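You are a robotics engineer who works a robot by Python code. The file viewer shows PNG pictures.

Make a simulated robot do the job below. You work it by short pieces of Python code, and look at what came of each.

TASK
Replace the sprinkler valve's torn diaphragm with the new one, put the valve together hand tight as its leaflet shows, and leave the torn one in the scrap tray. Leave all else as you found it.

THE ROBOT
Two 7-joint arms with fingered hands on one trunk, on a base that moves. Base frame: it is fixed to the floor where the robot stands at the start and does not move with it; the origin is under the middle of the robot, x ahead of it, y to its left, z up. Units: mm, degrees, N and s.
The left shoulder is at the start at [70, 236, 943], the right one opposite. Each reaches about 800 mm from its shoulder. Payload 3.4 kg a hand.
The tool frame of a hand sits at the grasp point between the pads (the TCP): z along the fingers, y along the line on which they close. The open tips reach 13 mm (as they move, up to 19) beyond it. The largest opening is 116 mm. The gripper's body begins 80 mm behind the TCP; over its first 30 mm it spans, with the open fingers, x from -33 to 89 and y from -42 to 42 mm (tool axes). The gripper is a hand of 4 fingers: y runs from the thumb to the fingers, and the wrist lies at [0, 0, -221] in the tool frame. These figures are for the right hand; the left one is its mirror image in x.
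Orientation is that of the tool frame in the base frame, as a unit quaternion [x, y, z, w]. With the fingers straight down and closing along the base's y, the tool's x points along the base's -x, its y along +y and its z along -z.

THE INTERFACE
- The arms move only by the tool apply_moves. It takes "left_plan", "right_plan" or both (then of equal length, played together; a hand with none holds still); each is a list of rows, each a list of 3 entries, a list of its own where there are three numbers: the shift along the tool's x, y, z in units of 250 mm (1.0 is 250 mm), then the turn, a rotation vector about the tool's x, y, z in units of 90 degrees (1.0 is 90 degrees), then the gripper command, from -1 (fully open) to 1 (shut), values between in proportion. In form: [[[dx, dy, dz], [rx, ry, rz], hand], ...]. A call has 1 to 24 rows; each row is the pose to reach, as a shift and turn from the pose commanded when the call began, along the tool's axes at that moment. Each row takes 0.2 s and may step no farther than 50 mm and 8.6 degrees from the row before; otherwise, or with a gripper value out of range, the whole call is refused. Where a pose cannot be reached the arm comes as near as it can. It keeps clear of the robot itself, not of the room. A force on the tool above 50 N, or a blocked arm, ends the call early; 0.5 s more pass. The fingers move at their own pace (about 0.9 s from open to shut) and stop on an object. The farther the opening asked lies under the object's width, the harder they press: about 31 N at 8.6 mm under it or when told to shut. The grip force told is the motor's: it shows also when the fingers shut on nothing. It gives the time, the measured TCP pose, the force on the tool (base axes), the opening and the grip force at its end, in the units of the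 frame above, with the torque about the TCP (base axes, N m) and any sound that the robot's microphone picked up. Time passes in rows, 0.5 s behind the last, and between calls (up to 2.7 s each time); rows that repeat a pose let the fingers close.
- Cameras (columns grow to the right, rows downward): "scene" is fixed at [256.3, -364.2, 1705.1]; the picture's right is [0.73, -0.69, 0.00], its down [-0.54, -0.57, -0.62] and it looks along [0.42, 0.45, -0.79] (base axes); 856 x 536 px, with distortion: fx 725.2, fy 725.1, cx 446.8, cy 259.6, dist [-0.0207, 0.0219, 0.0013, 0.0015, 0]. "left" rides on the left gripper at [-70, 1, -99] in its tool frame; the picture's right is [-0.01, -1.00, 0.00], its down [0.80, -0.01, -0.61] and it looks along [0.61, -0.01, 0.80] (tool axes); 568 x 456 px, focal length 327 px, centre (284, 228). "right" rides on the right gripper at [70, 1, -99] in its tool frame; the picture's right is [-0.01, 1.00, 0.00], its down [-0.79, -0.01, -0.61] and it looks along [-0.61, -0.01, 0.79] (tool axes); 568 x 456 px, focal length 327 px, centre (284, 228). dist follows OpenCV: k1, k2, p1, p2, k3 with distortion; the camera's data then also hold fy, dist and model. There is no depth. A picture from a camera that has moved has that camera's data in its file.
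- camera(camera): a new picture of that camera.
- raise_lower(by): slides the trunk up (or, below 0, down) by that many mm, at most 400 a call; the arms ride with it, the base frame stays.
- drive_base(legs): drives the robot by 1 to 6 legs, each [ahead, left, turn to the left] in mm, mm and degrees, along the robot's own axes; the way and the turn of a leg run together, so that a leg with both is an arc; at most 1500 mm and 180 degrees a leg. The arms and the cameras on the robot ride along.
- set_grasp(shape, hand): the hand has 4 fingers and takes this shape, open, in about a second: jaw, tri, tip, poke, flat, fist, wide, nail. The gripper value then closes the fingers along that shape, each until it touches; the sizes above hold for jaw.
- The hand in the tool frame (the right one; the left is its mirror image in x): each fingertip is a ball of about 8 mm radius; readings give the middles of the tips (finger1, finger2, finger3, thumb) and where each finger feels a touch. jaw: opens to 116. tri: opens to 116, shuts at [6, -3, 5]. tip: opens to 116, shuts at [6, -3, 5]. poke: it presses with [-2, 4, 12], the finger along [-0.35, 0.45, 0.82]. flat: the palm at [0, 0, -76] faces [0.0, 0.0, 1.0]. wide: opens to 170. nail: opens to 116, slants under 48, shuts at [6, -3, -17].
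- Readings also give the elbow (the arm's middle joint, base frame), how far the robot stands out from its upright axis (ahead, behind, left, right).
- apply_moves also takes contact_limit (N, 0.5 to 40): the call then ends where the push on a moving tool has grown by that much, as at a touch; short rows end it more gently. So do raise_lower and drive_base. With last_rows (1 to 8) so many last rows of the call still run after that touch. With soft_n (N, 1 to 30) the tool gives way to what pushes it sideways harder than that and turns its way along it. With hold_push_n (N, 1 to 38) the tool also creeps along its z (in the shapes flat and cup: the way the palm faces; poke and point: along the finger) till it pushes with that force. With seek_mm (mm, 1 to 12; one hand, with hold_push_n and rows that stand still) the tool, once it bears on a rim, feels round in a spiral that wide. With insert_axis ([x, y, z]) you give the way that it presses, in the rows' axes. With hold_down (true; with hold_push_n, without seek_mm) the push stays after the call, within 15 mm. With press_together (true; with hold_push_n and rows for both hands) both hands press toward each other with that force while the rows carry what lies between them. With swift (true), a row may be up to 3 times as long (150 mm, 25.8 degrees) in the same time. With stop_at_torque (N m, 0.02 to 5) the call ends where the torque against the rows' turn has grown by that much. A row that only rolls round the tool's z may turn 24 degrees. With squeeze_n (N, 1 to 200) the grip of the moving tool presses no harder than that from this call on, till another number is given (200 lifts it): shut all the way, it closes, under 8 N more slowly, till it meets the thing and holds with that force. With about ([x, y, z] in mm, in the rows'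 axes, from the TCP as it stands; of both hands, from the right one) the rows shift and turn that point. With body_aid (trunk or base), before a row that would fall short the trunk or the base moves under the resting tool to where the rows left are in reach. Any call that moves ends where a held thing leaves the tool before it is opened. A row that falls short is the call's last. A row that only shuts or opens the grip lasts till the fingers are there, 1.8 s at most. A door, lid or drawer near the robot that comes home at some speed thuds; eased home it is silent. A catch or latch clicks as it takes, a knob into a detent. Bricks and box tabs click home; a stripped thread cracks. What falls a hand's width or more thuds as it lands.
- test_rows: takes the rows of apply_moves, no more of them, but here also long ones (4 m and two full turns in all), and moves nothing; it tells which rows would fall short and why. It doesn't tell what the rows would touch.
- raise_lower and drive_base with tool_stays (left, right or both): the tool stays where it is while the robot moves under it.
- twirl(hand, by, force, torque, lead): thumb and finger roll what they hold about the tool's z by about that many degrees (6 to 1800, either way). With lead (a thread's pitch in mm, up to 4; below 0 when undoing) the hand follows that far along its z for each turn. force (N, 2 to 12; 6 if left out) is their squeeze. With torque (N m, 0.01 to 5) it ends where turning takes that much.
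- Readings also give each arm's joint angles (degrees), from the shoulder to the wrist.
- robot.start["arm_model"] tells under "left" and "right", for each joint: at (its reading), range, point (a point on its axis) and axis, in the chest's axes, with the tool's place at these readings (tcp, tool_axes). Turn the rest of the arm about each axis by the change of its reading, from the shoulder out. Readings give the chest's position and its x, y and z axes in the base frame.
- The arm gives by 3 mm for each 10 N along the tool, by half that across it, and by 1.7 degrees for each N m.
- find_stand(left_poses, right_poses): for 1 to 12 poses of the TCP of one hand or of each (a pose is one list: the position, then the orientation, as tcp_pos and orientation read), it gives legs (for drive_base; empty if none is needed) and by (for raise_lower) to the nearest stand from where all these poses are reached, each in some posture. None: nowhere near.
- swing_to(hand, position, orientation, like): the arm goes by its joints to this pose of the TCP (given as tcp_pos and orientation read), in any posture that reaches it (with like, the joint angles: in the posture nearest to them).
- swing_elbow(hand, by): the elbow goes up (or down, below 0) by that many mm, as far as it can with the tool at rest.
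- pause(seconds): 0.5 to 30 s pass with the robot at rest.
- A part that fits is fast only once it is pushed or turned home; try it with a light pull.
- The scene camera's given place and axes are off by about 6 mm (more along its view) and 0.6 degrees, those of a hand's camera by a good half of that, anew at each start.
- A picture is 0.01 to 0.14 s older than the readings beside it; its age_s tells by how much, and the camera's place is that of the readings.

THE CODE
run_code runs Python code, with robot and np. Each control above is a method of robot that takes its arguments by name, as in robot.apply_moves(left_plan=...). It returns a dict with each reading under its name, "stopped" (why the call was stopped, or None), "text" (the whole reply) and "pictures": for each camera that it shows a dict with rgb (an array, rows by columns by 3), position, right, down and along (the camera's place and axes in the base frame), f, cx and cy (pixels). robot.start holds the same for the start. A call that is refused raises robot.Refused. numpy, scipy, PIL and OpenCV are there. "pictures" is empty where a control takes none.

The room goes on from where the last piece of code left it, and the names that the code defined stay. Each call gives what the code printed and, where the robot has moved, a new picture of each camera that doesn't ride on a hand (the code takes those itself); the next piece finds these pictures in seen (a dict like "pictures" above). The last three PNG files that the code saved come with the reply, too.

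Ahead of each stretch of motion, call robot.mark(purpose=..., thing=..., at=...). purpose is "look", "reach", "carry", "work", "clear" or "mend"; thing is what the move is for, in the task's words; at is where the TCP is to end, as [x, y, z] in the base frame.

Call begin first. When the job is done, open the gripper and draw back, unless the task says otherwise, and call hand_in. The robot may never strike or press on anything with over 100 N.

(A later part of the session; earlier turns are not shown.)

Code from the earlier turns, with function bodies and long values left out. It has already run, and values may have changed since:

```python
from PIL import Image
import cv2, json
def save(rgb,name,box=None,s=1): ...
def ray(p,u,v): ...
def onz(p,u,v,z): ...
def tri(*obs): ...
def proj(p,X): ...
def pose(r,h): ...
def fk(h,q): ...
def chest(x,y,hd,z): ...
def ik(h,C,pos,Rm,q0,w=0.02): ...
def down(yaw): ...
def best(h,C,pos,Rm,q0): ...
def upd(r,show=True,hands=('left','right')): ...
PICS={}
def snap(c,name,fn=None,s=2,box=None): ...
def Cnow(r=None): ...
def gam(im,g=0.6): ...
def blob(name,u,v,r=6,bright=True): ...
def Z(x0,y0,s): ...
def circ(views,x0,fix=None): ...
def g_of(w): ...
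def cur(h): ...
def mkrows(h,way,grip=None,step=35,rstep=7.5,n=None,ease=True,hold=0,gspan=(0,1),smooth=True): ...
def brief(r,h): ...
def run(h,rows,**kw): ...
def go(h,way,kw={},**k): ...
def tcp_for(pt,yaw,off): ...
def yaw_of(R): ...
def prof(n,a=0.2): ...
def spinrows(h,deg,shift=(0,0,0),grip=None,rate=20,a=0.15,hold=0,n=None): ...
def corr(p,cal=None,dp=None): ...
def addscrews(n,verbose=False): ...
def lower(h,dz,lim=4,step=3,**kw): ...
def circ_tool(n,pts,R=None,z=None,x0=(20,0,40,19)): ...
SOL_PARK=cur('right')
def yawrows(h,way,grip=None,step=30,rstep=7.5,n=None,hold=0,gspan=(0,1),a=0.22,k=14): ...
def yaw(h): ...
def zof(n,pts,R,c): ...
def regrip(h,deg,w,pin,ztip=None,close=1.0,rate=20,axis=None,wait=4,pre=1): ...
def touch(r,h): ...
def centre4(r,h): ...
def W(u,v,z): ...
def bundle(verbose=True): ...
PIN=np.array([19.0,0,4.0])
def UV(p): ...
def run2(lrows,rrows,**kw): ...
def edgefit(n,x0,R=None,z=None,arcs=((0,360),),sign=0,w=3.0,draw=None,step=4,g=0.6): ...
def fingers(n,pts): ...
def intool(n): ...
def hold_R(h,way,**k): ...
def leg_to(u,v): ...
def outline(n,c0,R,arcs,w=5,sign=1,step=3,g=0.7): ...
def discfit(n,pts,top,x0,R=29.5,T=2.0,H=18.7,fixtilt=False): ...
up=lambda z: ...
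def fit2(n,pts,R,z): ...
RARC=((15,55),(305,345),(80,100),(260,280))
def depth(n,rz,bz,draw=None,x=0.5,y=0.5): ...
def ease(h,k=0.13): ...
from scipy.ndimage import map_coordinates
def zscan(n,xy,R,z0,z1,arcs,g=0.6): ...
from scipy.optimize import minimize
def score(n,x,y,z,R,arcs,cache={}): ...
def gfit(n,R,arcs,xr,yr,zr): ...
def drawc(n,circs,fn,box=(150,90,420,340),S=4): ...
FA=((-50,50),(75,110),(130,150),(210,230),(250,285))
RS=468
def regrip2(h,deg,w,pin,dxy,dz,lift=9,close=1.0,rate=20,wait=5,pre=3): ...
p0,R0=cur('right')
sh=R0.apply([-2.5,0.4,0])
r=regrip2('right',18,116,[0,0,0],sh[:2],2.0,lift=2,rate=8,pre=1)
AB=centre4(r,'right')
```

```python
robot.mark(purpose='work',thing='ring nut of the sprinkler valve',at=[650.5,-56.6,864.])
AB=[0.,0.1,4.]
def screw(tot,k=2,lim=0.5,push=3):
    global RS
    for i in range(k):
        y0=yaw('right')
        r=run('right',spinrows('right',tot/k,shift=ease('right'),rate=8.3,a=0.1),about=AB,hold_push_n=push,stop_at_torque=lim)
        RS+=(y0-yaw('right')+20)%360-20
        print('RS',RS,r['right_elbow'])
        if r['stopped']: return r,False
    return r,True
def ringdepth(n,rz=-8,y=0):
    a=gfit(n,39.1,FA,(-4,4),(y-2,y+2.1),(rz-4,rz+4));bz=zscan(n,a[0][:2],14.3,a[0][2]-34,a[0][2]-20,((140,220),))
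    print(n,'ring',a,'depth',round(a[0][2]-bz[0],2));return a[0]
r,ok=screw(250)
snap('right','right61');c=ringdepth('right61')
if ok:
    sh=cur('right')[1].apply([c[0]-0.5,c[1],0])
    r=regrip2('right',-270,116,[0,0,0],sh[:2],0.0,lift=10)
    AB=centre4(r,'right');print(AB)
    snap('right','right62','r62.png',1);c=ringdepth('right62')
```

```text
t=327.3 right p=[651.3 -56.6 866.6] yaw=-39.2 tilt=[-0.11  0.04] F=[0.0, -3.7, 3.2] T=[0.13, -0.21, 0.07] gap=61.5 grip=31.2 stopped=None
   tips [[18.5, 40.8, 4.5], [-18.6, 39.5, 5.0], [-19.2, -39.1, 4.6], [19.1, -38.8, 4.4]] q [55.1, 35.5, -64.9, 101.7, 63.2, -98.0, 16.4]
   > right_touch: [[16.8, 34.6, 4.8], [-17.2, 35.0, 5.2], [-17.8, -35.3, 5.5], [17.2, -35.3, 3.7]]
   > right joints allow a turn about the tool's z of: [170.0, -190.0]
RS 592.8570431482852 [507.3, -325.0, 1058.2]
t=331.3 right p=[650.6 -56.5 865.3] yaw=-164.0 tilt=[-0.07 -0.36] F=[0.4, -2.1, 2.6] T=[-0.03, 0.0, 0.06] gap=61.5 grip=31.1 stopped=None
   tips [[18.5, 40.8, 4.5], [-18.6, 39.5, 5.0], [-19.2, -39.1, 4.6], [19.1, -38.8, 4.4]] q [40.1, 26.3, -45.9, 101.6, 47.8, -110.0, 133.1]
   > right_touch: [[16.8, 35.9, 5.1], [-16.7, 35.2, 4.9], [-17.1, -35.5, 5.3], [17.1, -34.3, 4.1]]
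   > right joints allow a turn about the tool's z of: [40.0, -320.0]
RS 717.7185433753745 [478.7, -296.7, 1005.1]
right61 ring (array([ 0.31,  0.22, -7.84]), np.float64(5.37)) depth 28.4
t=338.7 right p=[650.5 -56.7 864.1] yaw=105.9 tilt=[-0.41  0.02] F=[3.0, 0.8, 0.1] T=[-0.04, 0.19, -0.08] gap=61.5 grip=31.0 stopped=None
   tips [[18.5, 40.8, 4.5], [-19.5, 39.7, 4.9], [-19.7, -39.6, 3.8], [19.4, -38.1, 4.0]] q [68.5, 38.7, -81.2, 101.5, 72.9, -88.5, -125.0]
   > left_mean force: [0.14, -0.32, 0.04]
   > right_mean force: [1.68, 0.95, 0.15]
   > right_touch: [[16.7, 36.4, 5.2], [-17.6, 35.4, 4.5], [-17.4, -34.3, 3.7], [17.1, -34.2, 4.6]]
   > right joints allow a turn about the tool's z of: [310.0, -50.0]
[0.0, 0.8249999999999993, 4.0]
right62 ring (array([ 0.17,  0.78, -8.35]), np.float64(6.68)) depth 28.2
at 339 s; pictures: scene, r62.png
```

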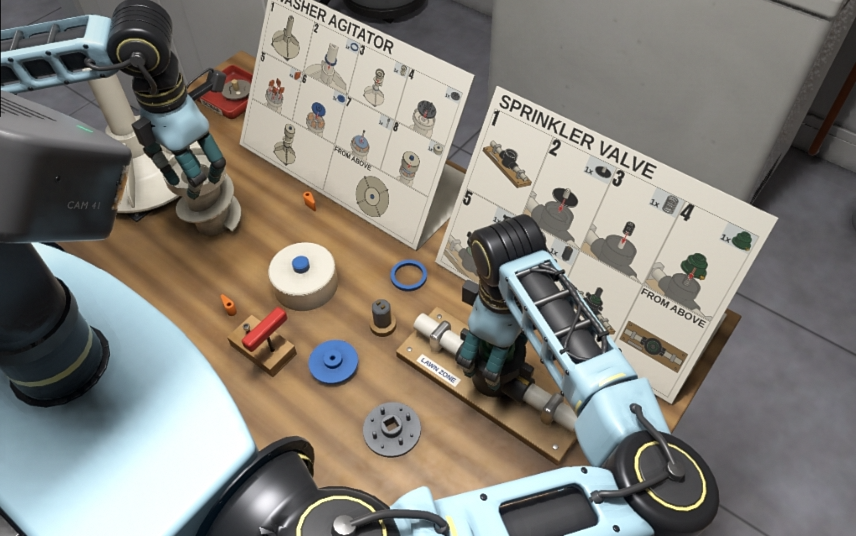

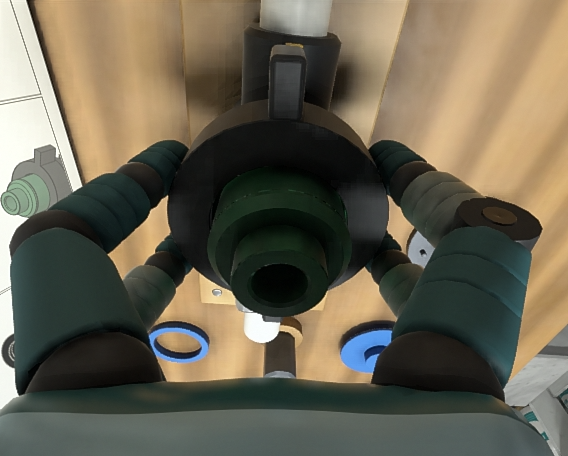

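```python
AB=[0.,0.7,4.]
r,ok=screw(250)
snap('right','right63');c=ringdepth('right63')
if ok:
    sh=cur('right')[1].apply([c[0]-0.3,c[1],0])
    r=regrip2('right',-180,116,[0,0,0],sh[:2],0.0,lift=10)
    AB=centre4(r,'right');print(AB)
    snap('right','right64','r64.png',1);c=ringdepth('right64')
```

```text
t=342.7 right p=[650.6 -57.4 863.1] yaw=-19.2 tilt=[-0.19  0.26] F=[2.7, -2.0, 4.4] T=[0.2, -0.15, 0.1] gap=61.4 grip=30.5 stopped=None
   tips [[18.5, 40.8, 4.5], [-19.5, 39.7, 4.9], [-19.0, -37.9, 3.5], [19.4, -38.1, 4.0]] q [57.2, 36.6, -67.8, 101.7, 65.1, -95.8, -2.9]
   > right_touch: [[17.2, 36.1, 4.2], [-17.1, 36.1, 4.6], [-16.9, -34.2, 4.3], [16.5, -34.2, 3.9]]
   > right joints allow a turn about the tool's z of: [190.0, -170.0]
RS 842.8847133125494 [512.7, -329.0, 1065.7]
t=346.7 right p=[650.2 -56.6 862.9] yaw=-144.0 tilt=[-0.04 -0.25] F=[0.8, -0.1, 2.5] T=[-0.12, -0.14, 0.05] gap=61.0 grip=31.2 stopped=None
   tips [[18.5, 40.8, 4.5], [-19.5, 39.7, 4.9], [-19.0, -37.9, 3.5], [19.4, -38.1, 4.0]] q [42.9, 28.9, -50.1, 101.6, 51.4, -107.1, 115.4]
   > right_touch: [[16.9, 36.2, 5.2], [-16.4, 36.4, 4.8], [-17.0, -34.2, 3.9], [17.7, -33.4, 3.8]]
   > right joints allow a turn about the tool's z of: [60.0, -300.0]
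RS 967.6577931411183 [486.4, -305.0, 1013.5]
right63 ring (array([-0.47,  0.62, -8.27]), np.float64(6.17)) depth 30.1
t=353.5 right p=[650.1 -58.3 861.7] yaw=35.9 tilt=[-0.14  0.07] F=[0.7, -1.4, 0.6] T=[0.13, 0.02, -0.06] gap=60.3 grip=31.0 stopped=None
   tips [[18.5, 40.8, 4.5], [-20.0, 40.9, 5.3], [-19.0, -37.9, 3.5], [19.1, -36.5, 4.2]] q [63.9, 38.4, -76.3, 101.7, 69.7, -91.0, -55.9]
   > left_mean force: [-0.02, -0.14, -0.01]
   > right_mean force: [0.63, -1.13, -0.24]
   > right_touch: [[17.1, 36.1, 5.3], [-17.4, 36.9, 5.4], [-17.1, -34.2, 4.2], [17.3, -32.7, 3.9]]
   > right joints allow a turn about the tool's z of: [240.0, -120.0]
[0.0, 1.5249999999999986, 4.0]
right64 ring (array([-1.52,  1.3 , -9.9 ]), np.float64(6.98)) depth 29.6
at 354 s; pictures: scene, r64.png
```

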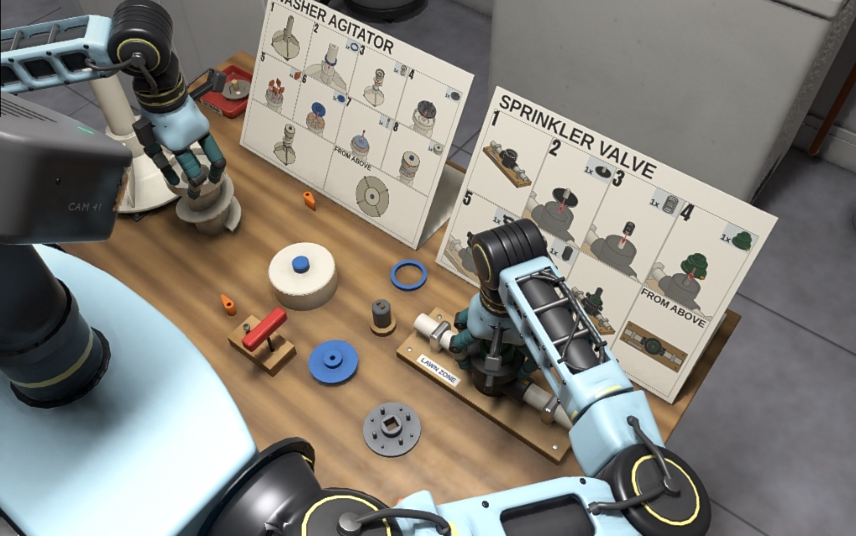

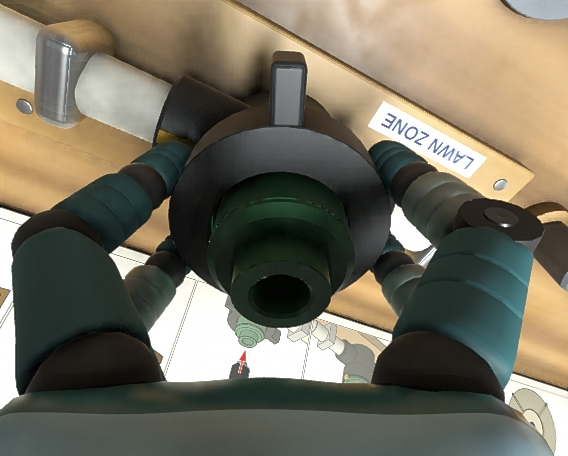

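```python
AB=[-0.8,1.3,4.]
r,ok=screw(100,k=1,lim=0.4)
if ok:
    y0=yaw('right')
    r=run('right',spinrows('right',48,shift=ease('right'),n=20,a=0.05),about=AB,hold_push_n=3,stop_at_torque=0.5)
    RS+=(y0-yaw('right')+20)%360-20;print(RS)
snap('right','right65','r65.png',2);c=ringdepth('right65',-9.5,1)
```

```text
t=356.8 right p=[648.1 -56.2 859.3] yaw=-64.0 tilt=[0.12 0.19] F=[1.8, -2.2, 1.5] T=[-0.03, -0.13, 0.06] gap=60.2 grip=30.7 stopped=None
   tips [[18.5, 40.8, 4.5], [-20.0, 40.9, 5.3], [-19.0, -37.9, 3.5], [19.1, -36.5, 4.2]] q [53.8, 35.5, -64.4, 102.1, 62.1, -97.7, 41.3]
   > right_touch: [[17.1, 35.8, 5.3], [-16.7, 37.0, 5.5], [-16.6, -33.7, 3.7], [16.9, -32.7, 4.1]]
   > right joints allow a turn about the tool's z of: [140.0, -220.0]
RS 1067.5597987625652 [507.0, -325.1, 1052.8]
t=361.3 right p=[648.8 -55.8 858.7] yaw=-104.4 tilt=[ 0.14 -0.18] F=[-0.5, -0.5, 2.0] T=[0.0, -0.02, 0.12] gap=60.2 grip=30.9 stopped=stopped in row 18 (right hand): the torque grew by the amount asked; the commanded pose is now the measured one
   tips [[18.5, 40.8, 4.5], [-20.0, 40.9, 5.3], [-19.0, -37.9, 3.5], [19.1, -36.5, 4.2]] q [49.3, 33.0, -58.8, 101.7, 57.8, -101.4, 79.6]
   > right_touch: [[16.7, 35.9, 5.6], [-17.4, 37.2, 5.3], [-17.1, -34.3, 4.4], [16.8, -33.1, 4.1]]
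   > right joints allow a turn about the tool's z of: [100.0, -260.0]
   > stopped in row 18 (right hand): the torque grew by the amount asked; the commanded pose is now the measured one
1107.9293000725102
right65 ring (array([ -1.84,   1.47, -10.07]), np.float64(6.3)) depth 30.8
at 361 s; pictures: scene, r65.png
```

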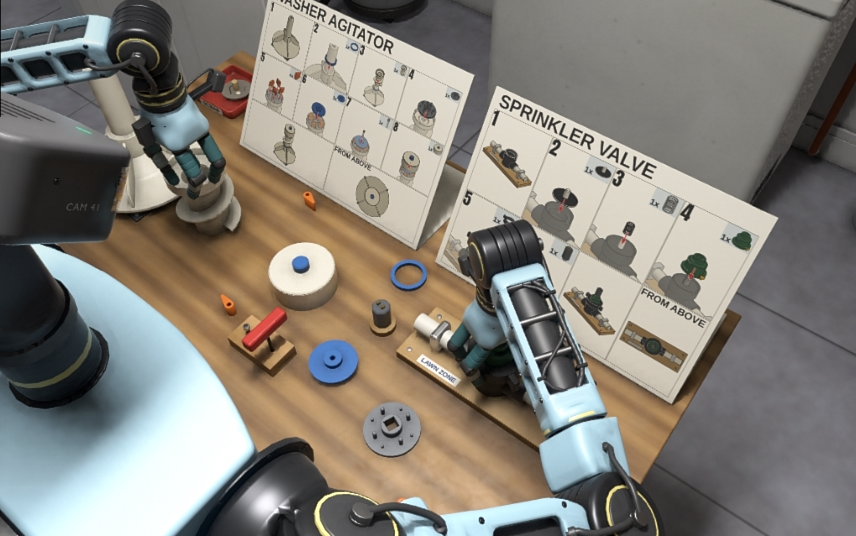

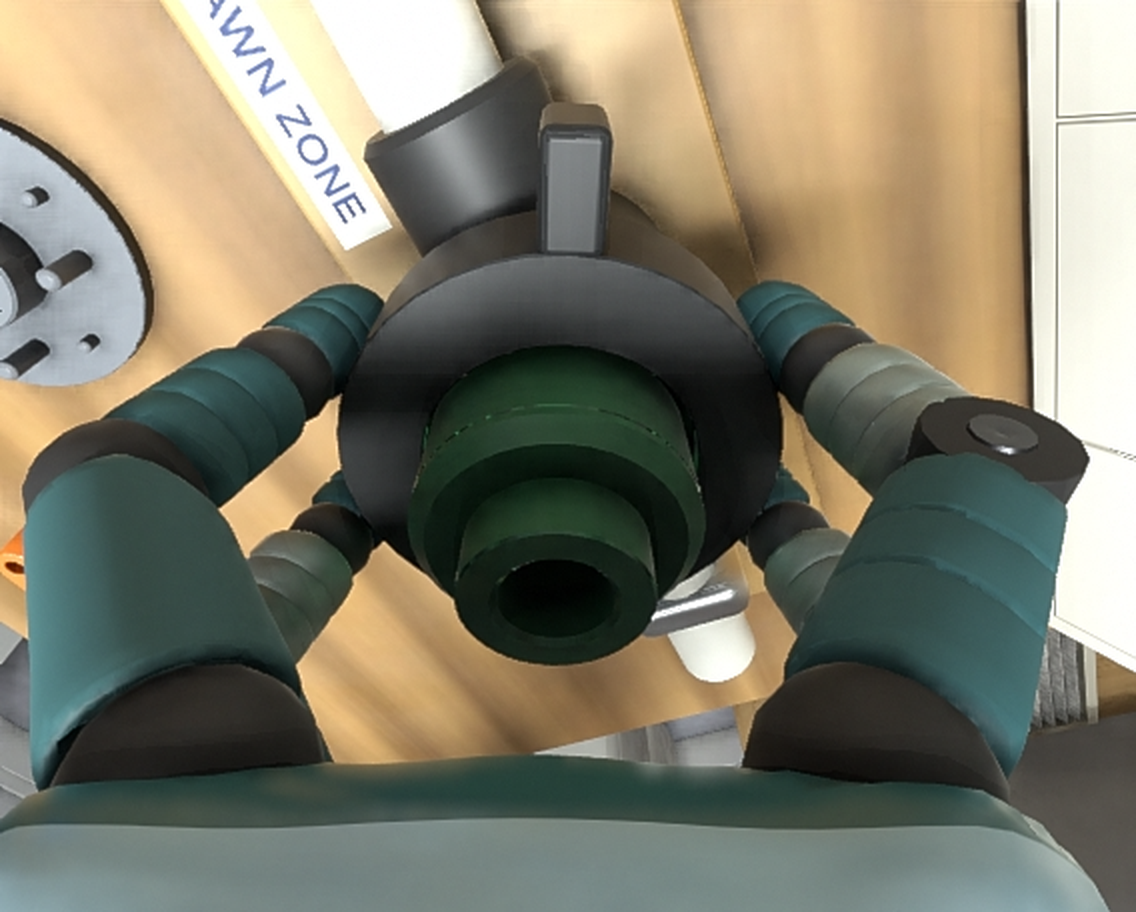

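```python
for k,p in PICS.items():
    if 'tcp' in p and p['cam']=='right' and int(''.join(ch for ch in k if ch.isdigit()) or 0)<30:
        print(k,p['tcp'],round(yaw_of(p['R']),1))
print(SOL_PARK,PIN)
```

```text
right0 [ 358.2 -200.1 1064.2] -0.0
right1 [ 568.2 -134.6 1303.7] 9.2
right2 [ 656.   -48.8 1029.7] 9.8
right3 [654.  -50.2 960.6] 9.3
right4 [633.3 -56.1 961.3] -170.9
right5 [631.6 -60.  923.2] -170.2
right6 [630.5 -62.3 922.7] -162.8
right7 [672.3 -59.2 923.2] -7.5
right8 [636.1 -40.7 924.1] 129.7
right9 [635.6 -69.4 924.8] -140.4
right10 [638.3 -41.7 927.4] 129.4
right11 [639.1 -41.  929.7] 129.7
right12 [637.9 -43.9 929.9] 137.5
right13 [638.3 -39.6 936. ] 129.7
right14 [596.7 151.4 867.6] 99.4
right15 [596.9 146.6 823.5] 99.4
right16 [597.8 146.4 816. ] 99.4
right17 [649.2 -55.2 925.3] -170.6
right18 [649.9 -54.6 860.5] -170.4
right19 [649.7 -54.6 860.5] -165.7
right20 [652.5 -56.6 862.5] 99.5
right21 [649.9 -56.3 863.6] -170.5
right22 [650.7 -56.8 865.7] 99.2
right23 [652.4 -56.1 869.9] 99.3
right24 [649.8 -56.9 873.4] 109.6
right25 [ 535.8 -236.9  807. ] 99.2
right26 [ 537.6 -236.5  793.2] 99.2
right27 [ 537.2 -237.   793.1] 99.2
right28 [649.8 -54.8 921. ] 99.5
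right29 [650.6 -54.6 877.6] 99.5
(array([597.8, 146.4, 816. ]), Rotation.from_matrix(array([[ 0.16, -0.99,  0.  ],
                            [-0.99, -0.16, -0.  ],
                            [ 0.  ,  0.  , -1.  ]]))) [19.  0.  4.]
at 361 s; pictures: none, as the robot has not moved
```

```python
ringdepth('right18',-9,0);ringdepth('right19',-9,0)
ims=[PICS[k]['rgb'] for k in('right5','right13','right15','right16')]
Image.fromarray(np.vstack([np.hstack(ims[:2]),np.hstack(ims[2:])])).resize((1704,1368),Image.BICUBIC).save('old.png')
save(PICS['right17']['rgb'],'o17.png',None,2)
```

```text
right18 ring (array([-0.01,  2.19, -9.36]), np.float64(5.04)) depth 30.7
right19 ring (array([-0.09,  2.17, -9.23]), np.float64(5.12)) depth 30.8
at 361 s; pictures: old.png, o17.png
```

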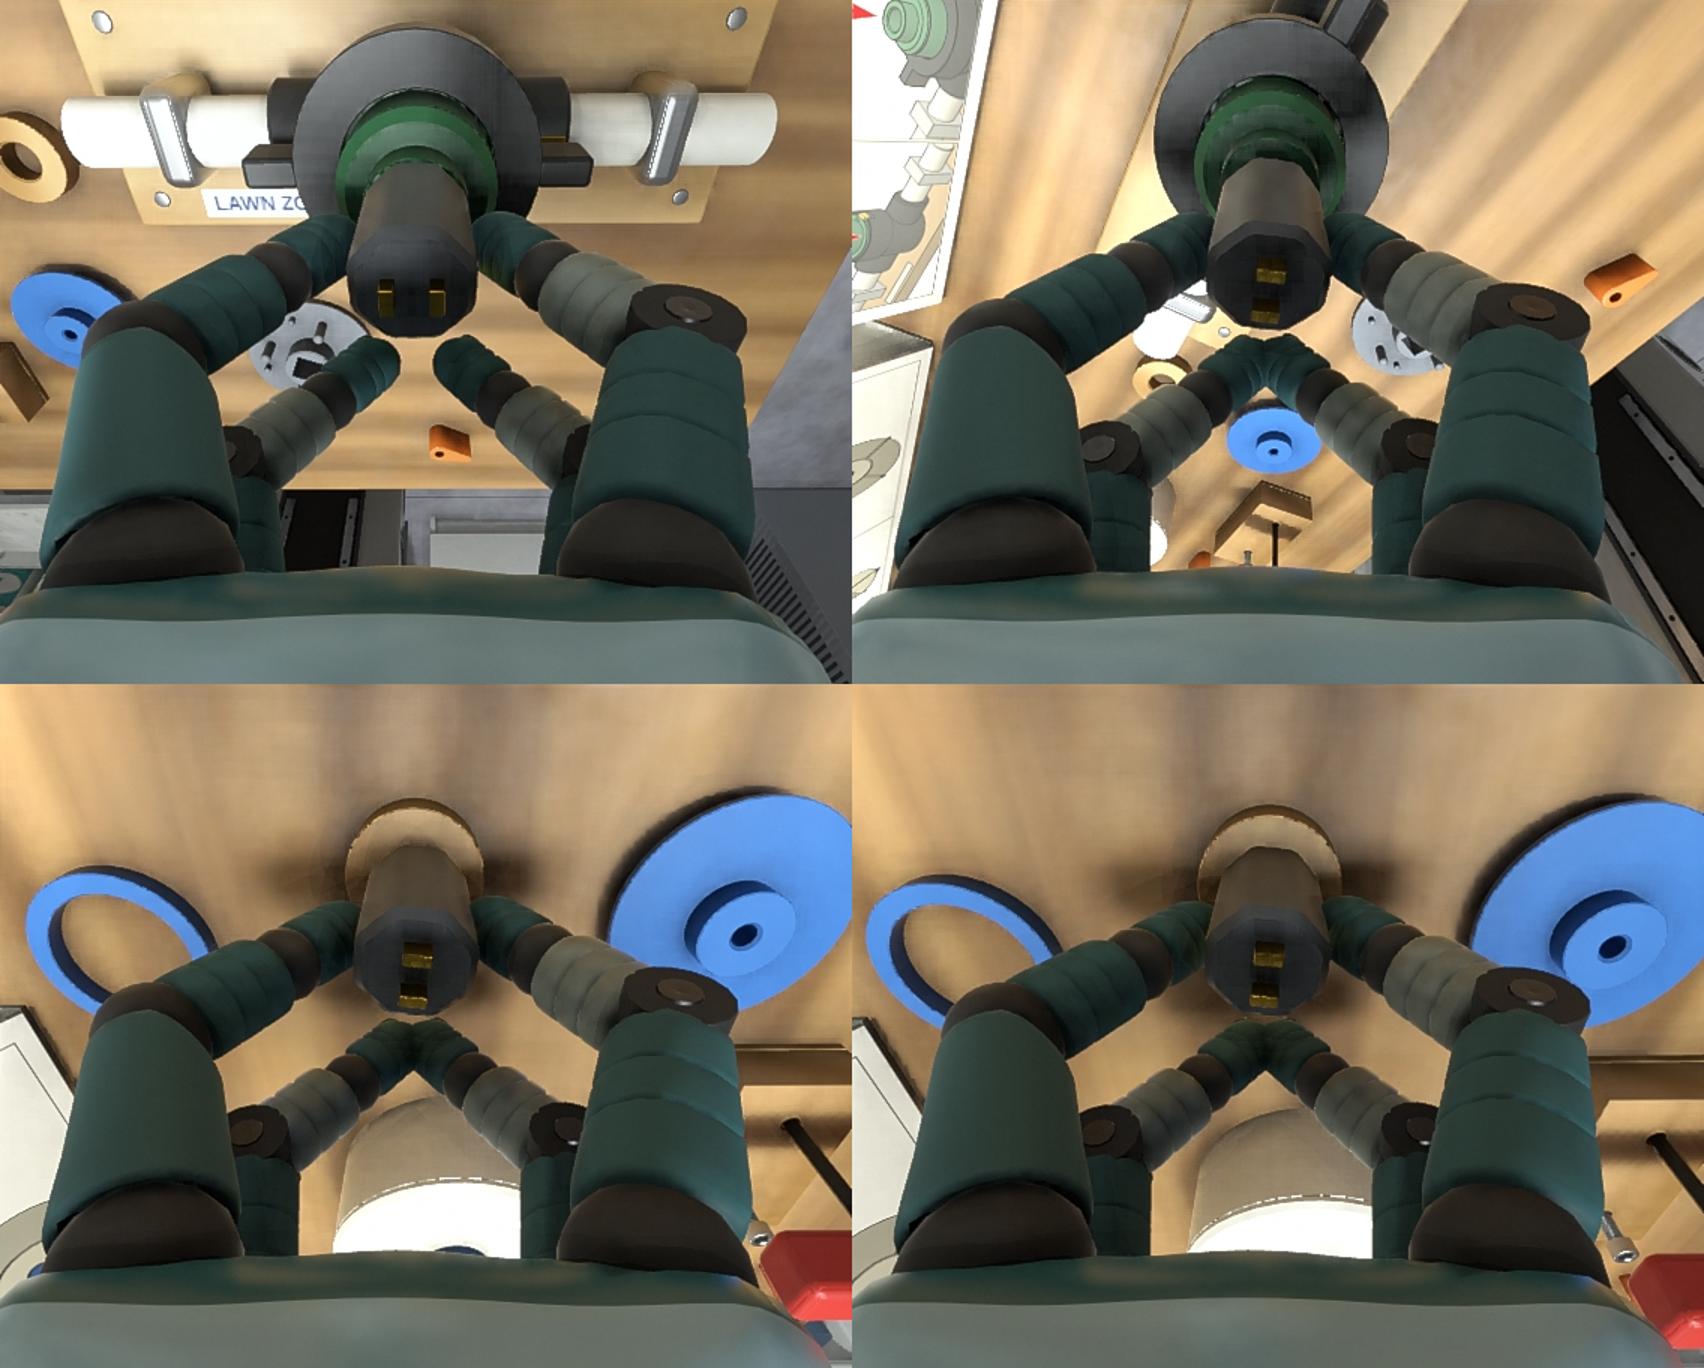

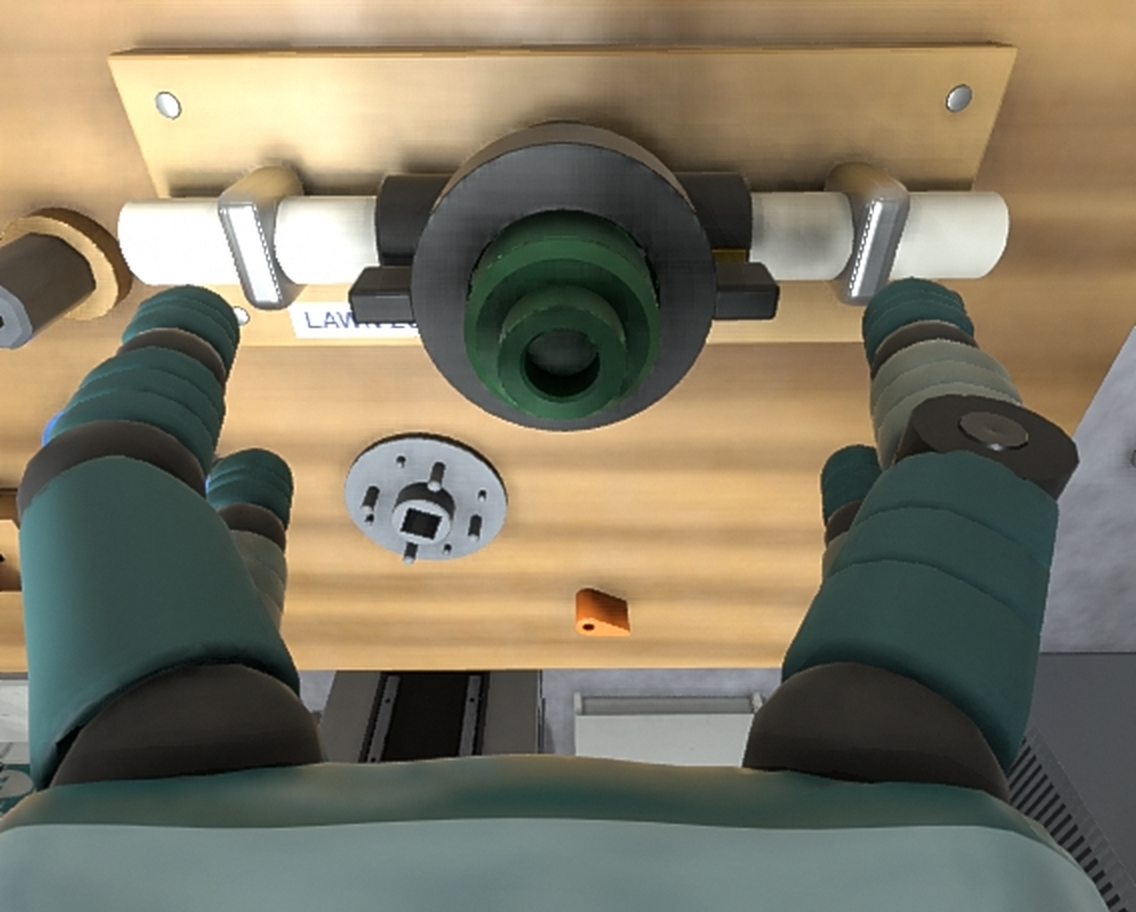

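```python
robot.mark(purpose='reach',thing='solenoid',at=[597.8,146.4,816.])
p0,R0=cur('right');dy=99.4-yaw('right')
way=[([p0[0],p0[1],945],0),([622,50,945],dy*0.55),([597.8,146.4,905],dy),([597.8,146.4,867.6],dy)]
rows=yawrows('right',way,step=30,rstep=19,n=22,k=10)
for i,row in enumerate(rows): row[2]=g_of(92) if i<9 else g_of(max(50,92-(i-8)*7))
rows=[[[0,0,0],[0,0,0],g_of(92)]]*2+rows
P=np.array([p0+R0.apply(np.array(x[0])*250) for x in rows]);print(np.c_[np.round(P),[round(x[1][2]*90) for x in rows]])
print(robot.test_rows(right_plan=rows)['text'][:600])
```

```text
[[ 649.  -56.  859.    0.]
 [ 649.  -56.  859.    0.]
 [ 649.  -56.  862.    0.]
 [ 649.  -56.  870.    0.]
 [ 649.  -56.  883.    0.]
 [ 649.  -56.  902.    0.]
 [ 649.  -56.  926.    0.]
 [ 648.  -51.  944.   -5.]
 [ 644.  -36.  945.  -21.]
 [ 640.  -20.  945.  -37.]
 [ 636.   -5.  945.  -54.]
 [ 632.   11.  945.  -70.]
 [ 628.   26.  945.  -87.]
 [ 624.   42.  945. -103.]
 [ 620.   58.  942. -119.]
 [ 616.   75.  935. -136.]
 [ 611.   92.  927. -152.]
 [ 607.  109.  920. -169.]
 [ 603.  127.  913. -185.]
 [ 599.  141.  905. -199.]
 [ 598.  146.  892. -204.]
 [ 598.  146.  878. -204.]
 [ 598.  146.  870. -204.]
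 [ 598.  146.  868. -204.]]
every row is in reach
right fingertips at the last pose, as now bent (base frame): [[562.0, 121.0, 863.0], [555.0, 158.0, 863.0], [633.0, 171.0, 864.0], [638.0, 133.0, 864.0]]
at 361 s; pictures: scene
```

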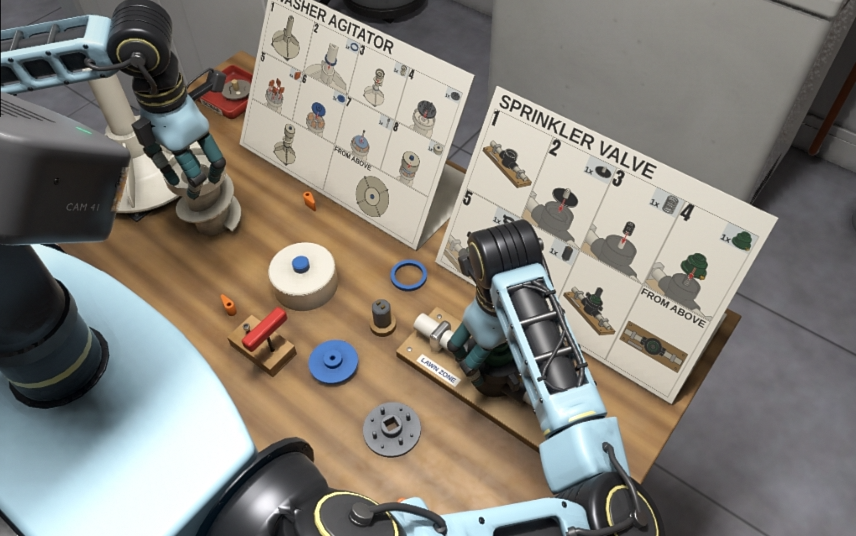

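```python
r=run('right',rows,swift=True)
snap('right','right66','r66.png',2)
print(r['right_elbow'])
```

```text
t=368.0 right p=[598.6 146.  868.7] yaw=98.9 tilt=[0.16 0.01] F=[-0.1, 1.1, -0.2] T=[0.0, 0.01, 0.02] gap=50.3 grip=0.0 stopped=None
   tips [[20.2, 33.3, 4.2], [-18.2, 34.2, 4.6], [-19.0, -33.3, 4.4], [19.0, -33.2, 5.6]] q [74.8, 0.5, -89.2, 76.4, 74.8, -87.0, -103.5]
   > right joints allow a turn about the tool's z of: [290.0, -60.0]
[543.2, -152.7, 1113.5]
at 368 s; pictures: scene, r66.png
```

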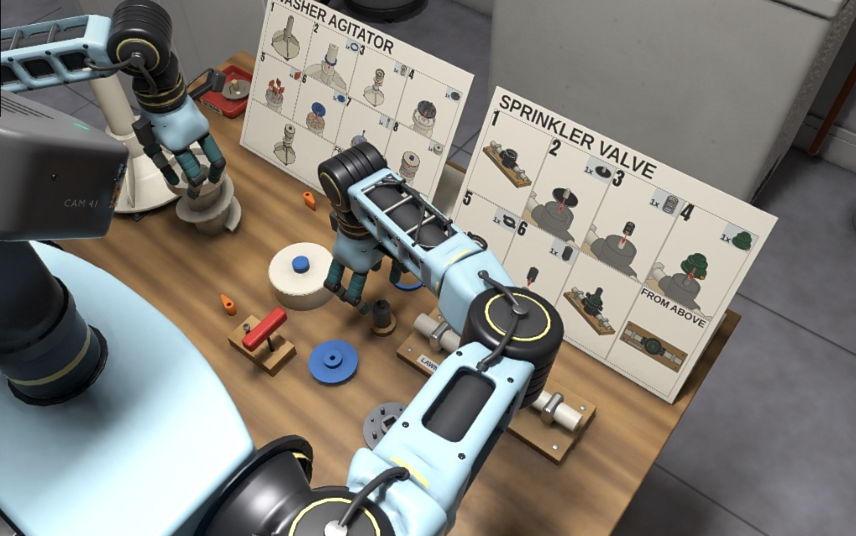

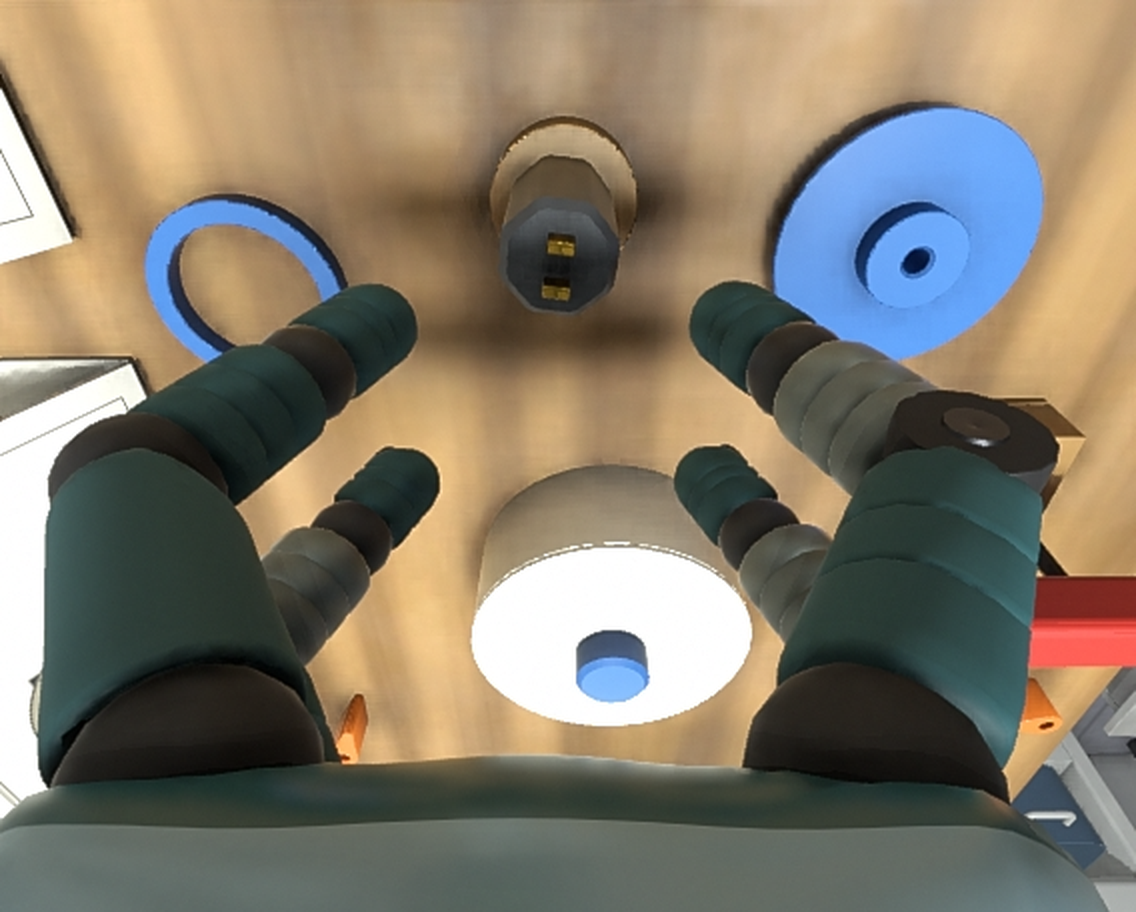

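```python
save(gam(PICS['right66']['rgb'],0.6),'z66.png',(230,45,335,170),8)
ct=intool('right66')
for z in(38,41,44): print(z,onz(ct,280,128.5,z))
for n in('right14','right66'):
    for R in (19,20,21):
        print(n,R,edgefit(n,(18,1,80,R),R=R,arcs=((-100,100),),w=4))
```

```text
38 [19.48  1.24 38.  ]
41 [18.38  1.2  41.  ]
44 [17.28  1.16 44.  ]
right14 19 (array([16.72,  1.  , 77.  , 19.  ]), 33, 0.37)
right14 20 (array([21.78,  1.06, 80.79, 20.  ]), 50, 0.1)
right14 21 (array([19.33,  0.96, 89.88, 21.  ]), 50, 0.1)
right66 19 (array([20.44,  1.92, 72.84, 19.  ]), 50, 0.11)
right66 20 (array([17.78,  1.85, 82.04, 20.  ]), 50, 0.12)
right66 21 (array([15.14,  1.78, 91.15, 21.  ]), 50, 0.13)
at 368 s; pictures: z66.png
```

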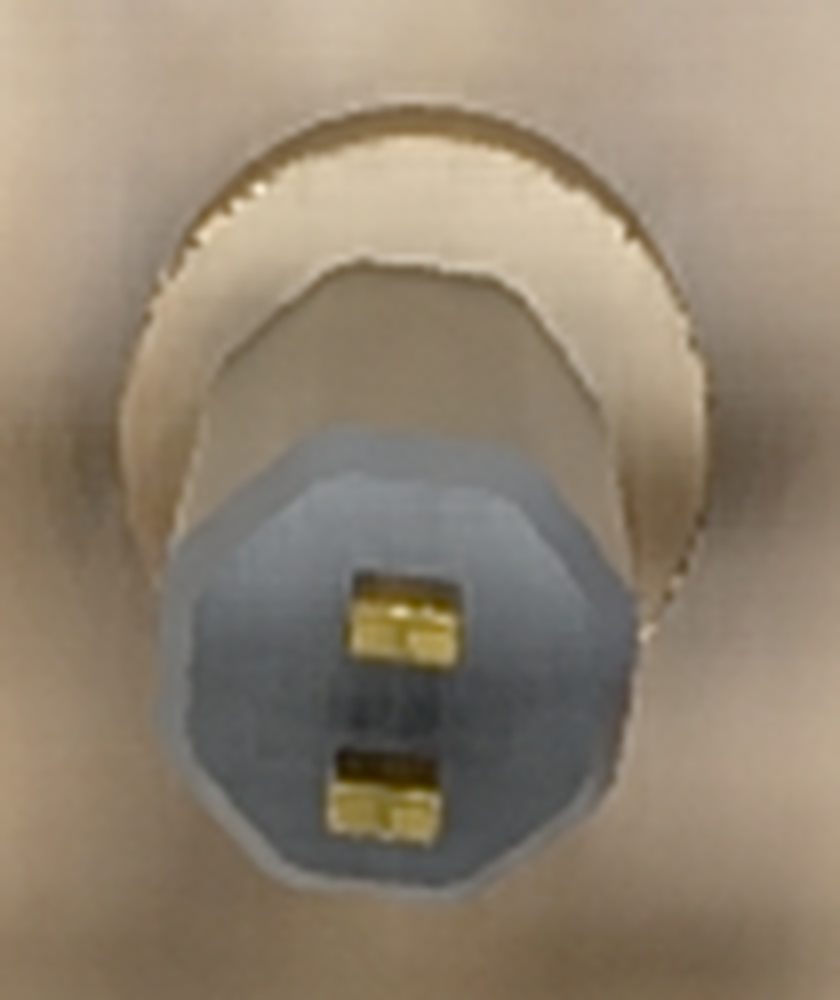

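```python
p0,R0=cur('right');c=p0+R0.apply([18.2,1.1,40.7]);print(c)
y1=yaw('right')-5.5
tg=tcp_for([c[0],c[1],816.5],y1,[19.2,0.2,0]);print(tg)
rows=yawrows('right',[(np.r_[tg[:2],850],-5.5),(tg,-5.5)],step=10,rstep=4,k=6)
rows+=[[rows[-1][0],rows[-1][1],1.0]]*5
r=run('right',rows)
snap('right','right67','r67.png',2)
```

```text
[600.45 127.86 828.  ]
[599.5  147.04 816.5 ]
t=372.2 right p=[598.1 146.4 815.7] yaw=93.8 tilt=[-0.25  0.07] F=[0.1, 0.0, 0.1] T=[0.02, -0.01, 0.0] gap=15.9 grip=31.5 stopped=None
   tips [[18.8, 20.4, 4.0], [-18.8, 4.5, 3.8], [-19.2, -3.7, 3.3], [18.8, -16.6, 3.2]] q [69.5, -1.0, -91.8, 71.0, 71.2, -82.0, -100.9]
   > left_mean force: [-0.1, 0.22, 0.07]
   > right_mean force: [0.3, 0.04, 0.17]
   > right_touch: [[18.6, 15.5, 3.5], -, -, [18.8, -12.6, 3.6]]
   > right joints allow a turn about the tool's z of: [290.0, -70.0]
at 372 s; pictures: scene, r67.png
```

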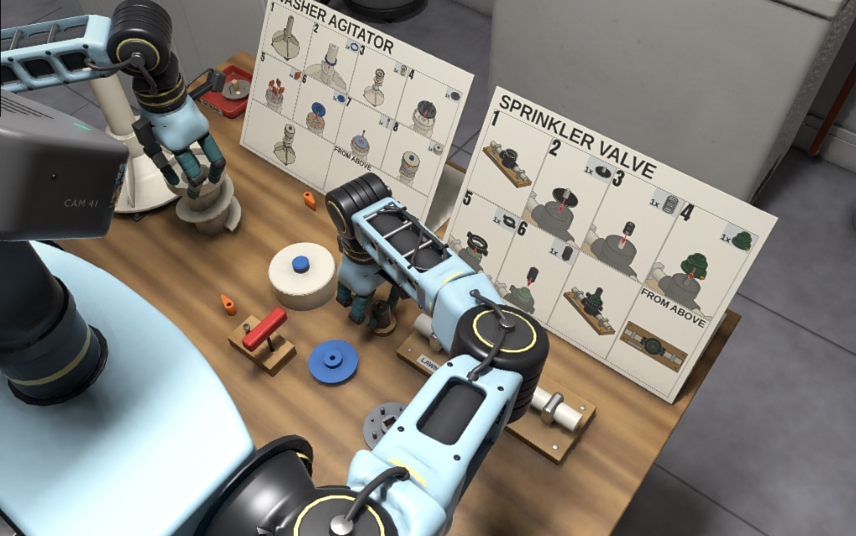

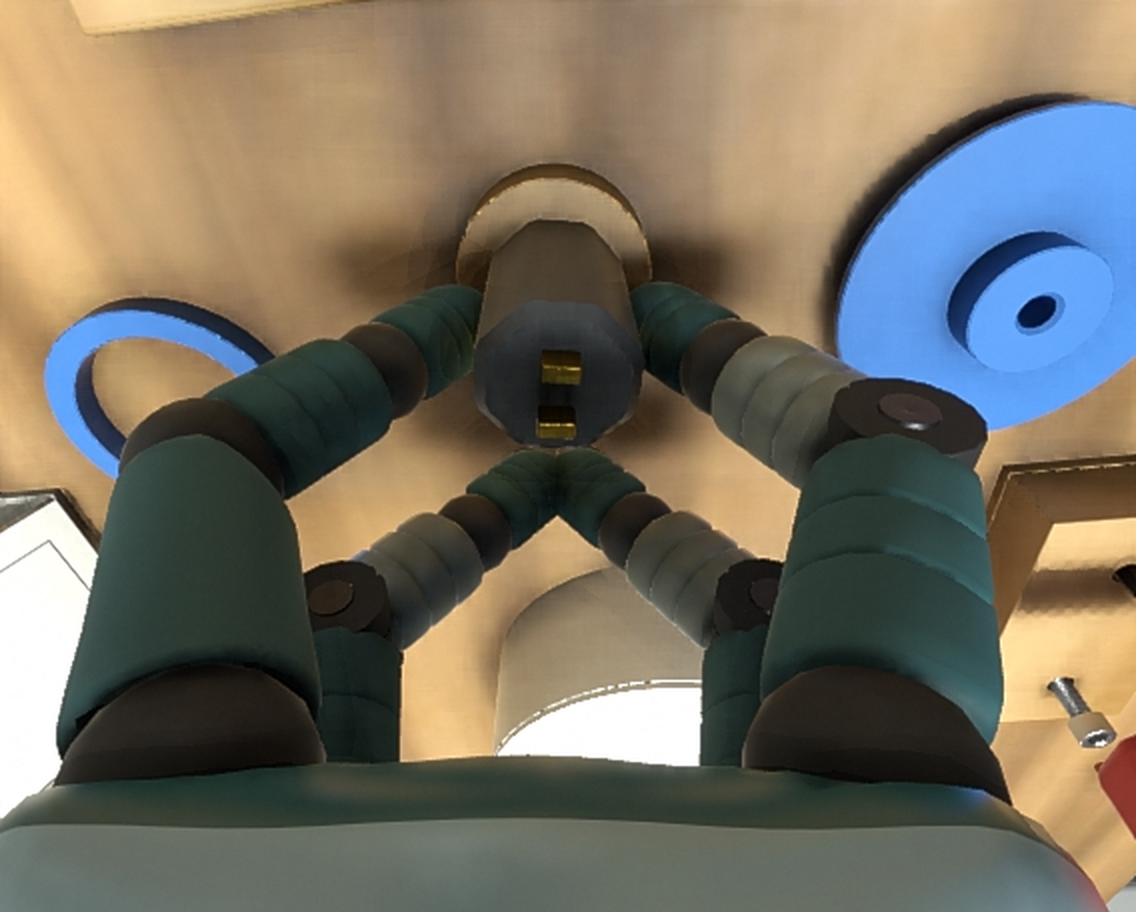

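```python
y1=135.;tg=tcp_for([650.3,-56.7,951],y1,[19,1.4,0]);print(tg)
robot.mark(purpose='carry',thing='solenoid',at=[float(tg[0]),float(tg[1]),934.])
p0,R0=cur('right');dy=y1-yaw('right')
r=run('right',[[up(z),[0,0,0],1.0] for z in(3,8,15,24)])
p0,R0=cur('right')
way=[([p0[0],p0[1],900],0),([612,80,958],dy*0.35),([tg[0],tg[1],960],dy),(tg,dy)]
r=run('right',yawrows('right',way,step=22,rstep=6,k=12))
snap('right','right68','r68.png',2)
```

```text
[637.85 -42.28 951.  ]
t=373.5 right p=[598.7 147.5 839.3] yaw=93.8 tilt=[-0.17  0.16] F=[-0.1, 0.8, -0.4] T=[0.0, 0.0, 0.01] gap=15.9 grip=30.5 stopped=None
   tips [[18.7, 19.8, 4.1], [-18.8, 4.5, 3.8], [-19.2, -3.7, 3.3], [18.8, -16.6, 3.2]] q [71.5, -0.2, -90.0, 73.6, 72.4, -84.7, -99.9]
   > right_touch: [[17.8, 15.3, 3.4], -, -, [18.5, -12.9, 3.2]]
   > right joints allow a turn about the tool's z of: [290.0, -70.0]
t=377.2 right p=[638.2 -41.8 952.8] yaw=134.8 tilt=[-0.3  -0.12] F=[0.3, -0.3, 0.4] T=[0.02, -0.02, -0.03] gap=15.9 grip=30.9 stopped=None
   tips [[18.7, 19.8, 4.1], [-18.8, 4.5, 3.8], [-19.2, -3.7, 3.3], [18.8, -16.6, 3.2]] q [80.8, 38.0, -81.0, 106.0, 84.1, -95.4, -148.4]
   > right_touch: [[17.7, 14.4, 4.7], -, -, [19.6, -11.8, 2.7]]
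   > right joints allow a turn about the tool's z of: [320.0, -20.0]
at 377 s; pictures: scene, r68.png
```

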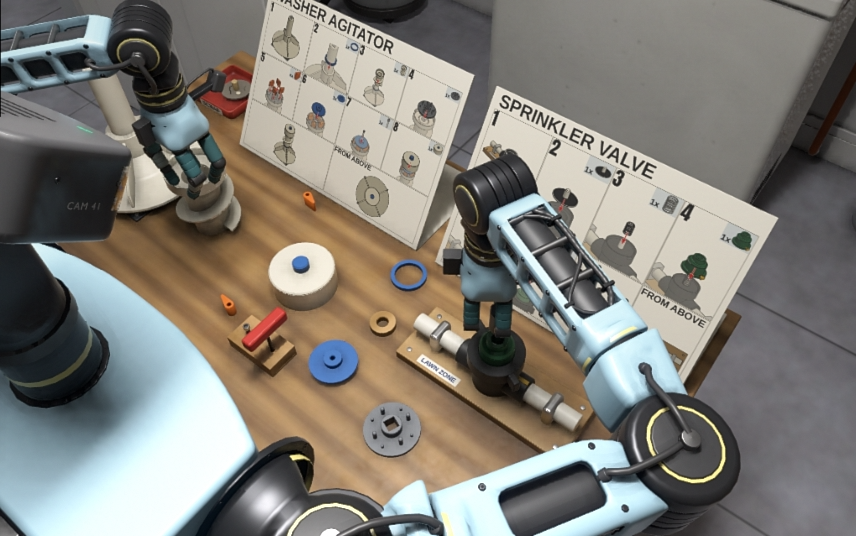

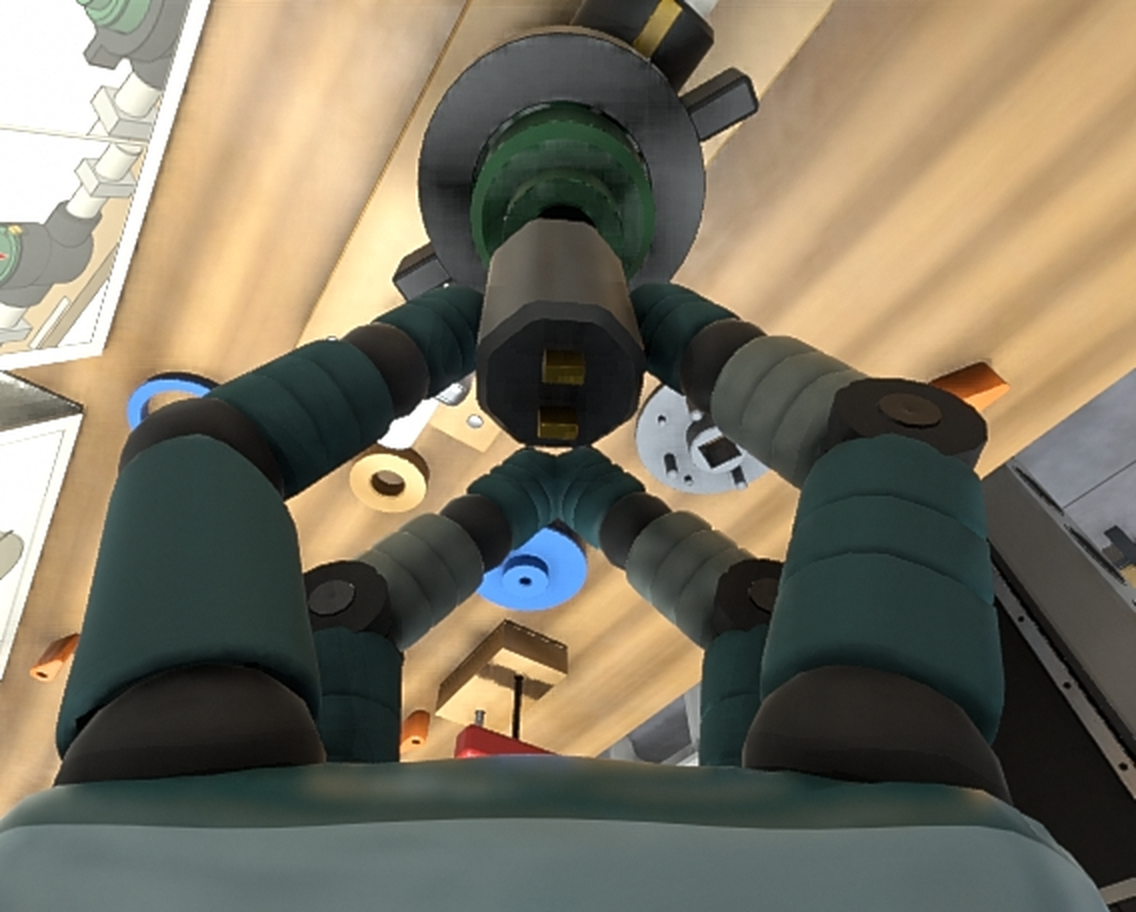

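```python
RA=((-120,40),(75,120))
for n,z in(('right8',54),('right11',60),('right12',60),('right13',66),('right68',82)):
    a=gfit(n,39.1,((-110,-30),(-30,110)),(15,23),(-2,4),(z-4,z+4))
    print(n,a,PICS[n]['tcp'],round(PICS[n]['tcp'][2]-a[0][2],1))
    if n=='right68': drawc(n,[(*a[0],39.1),(*a[0][:2],a[0][2]-30.5,14.3),(*a[0][:2],a[0][2]-30.5,9)],'z68.png',box=(190,0,390,240),S=5)
ims=[cv2.resize(gam(PICS[n]['rgb'],0.55)[90:235,230:335],None,fx=5,fy=5,interpolation=cv2.INTER_CUBIC) for n in('right12','right13','right68')]
Image.fromarray(np.hstack(ims)).save('cmp.png')
```

```text
right8 (array([21.46,  0.07, 54.86]), np.float64(7.86)) [636.1 -40.7 924.1] 869.2
right11 (array([18.57,  1.28, 60.28]), np.float64(7.51)) [639.1 -41.  929.7] 869.4
right12 (array([18.48,  1.19, 60.16]), np.float64(7.52)) [637.9 -43.9 929.9] 869.7
right13 (array([21.36,  0.87, 66.41]), np.float64(7.55)) [638.3 -39.6 936. ] 869.6
right68 (array([18.63,  1.41, 82.36]), np.float64(6.53)) [638.2 -41.8 952.8] 870.4
at 377 s; pictures: z68.png, cmp.png
```

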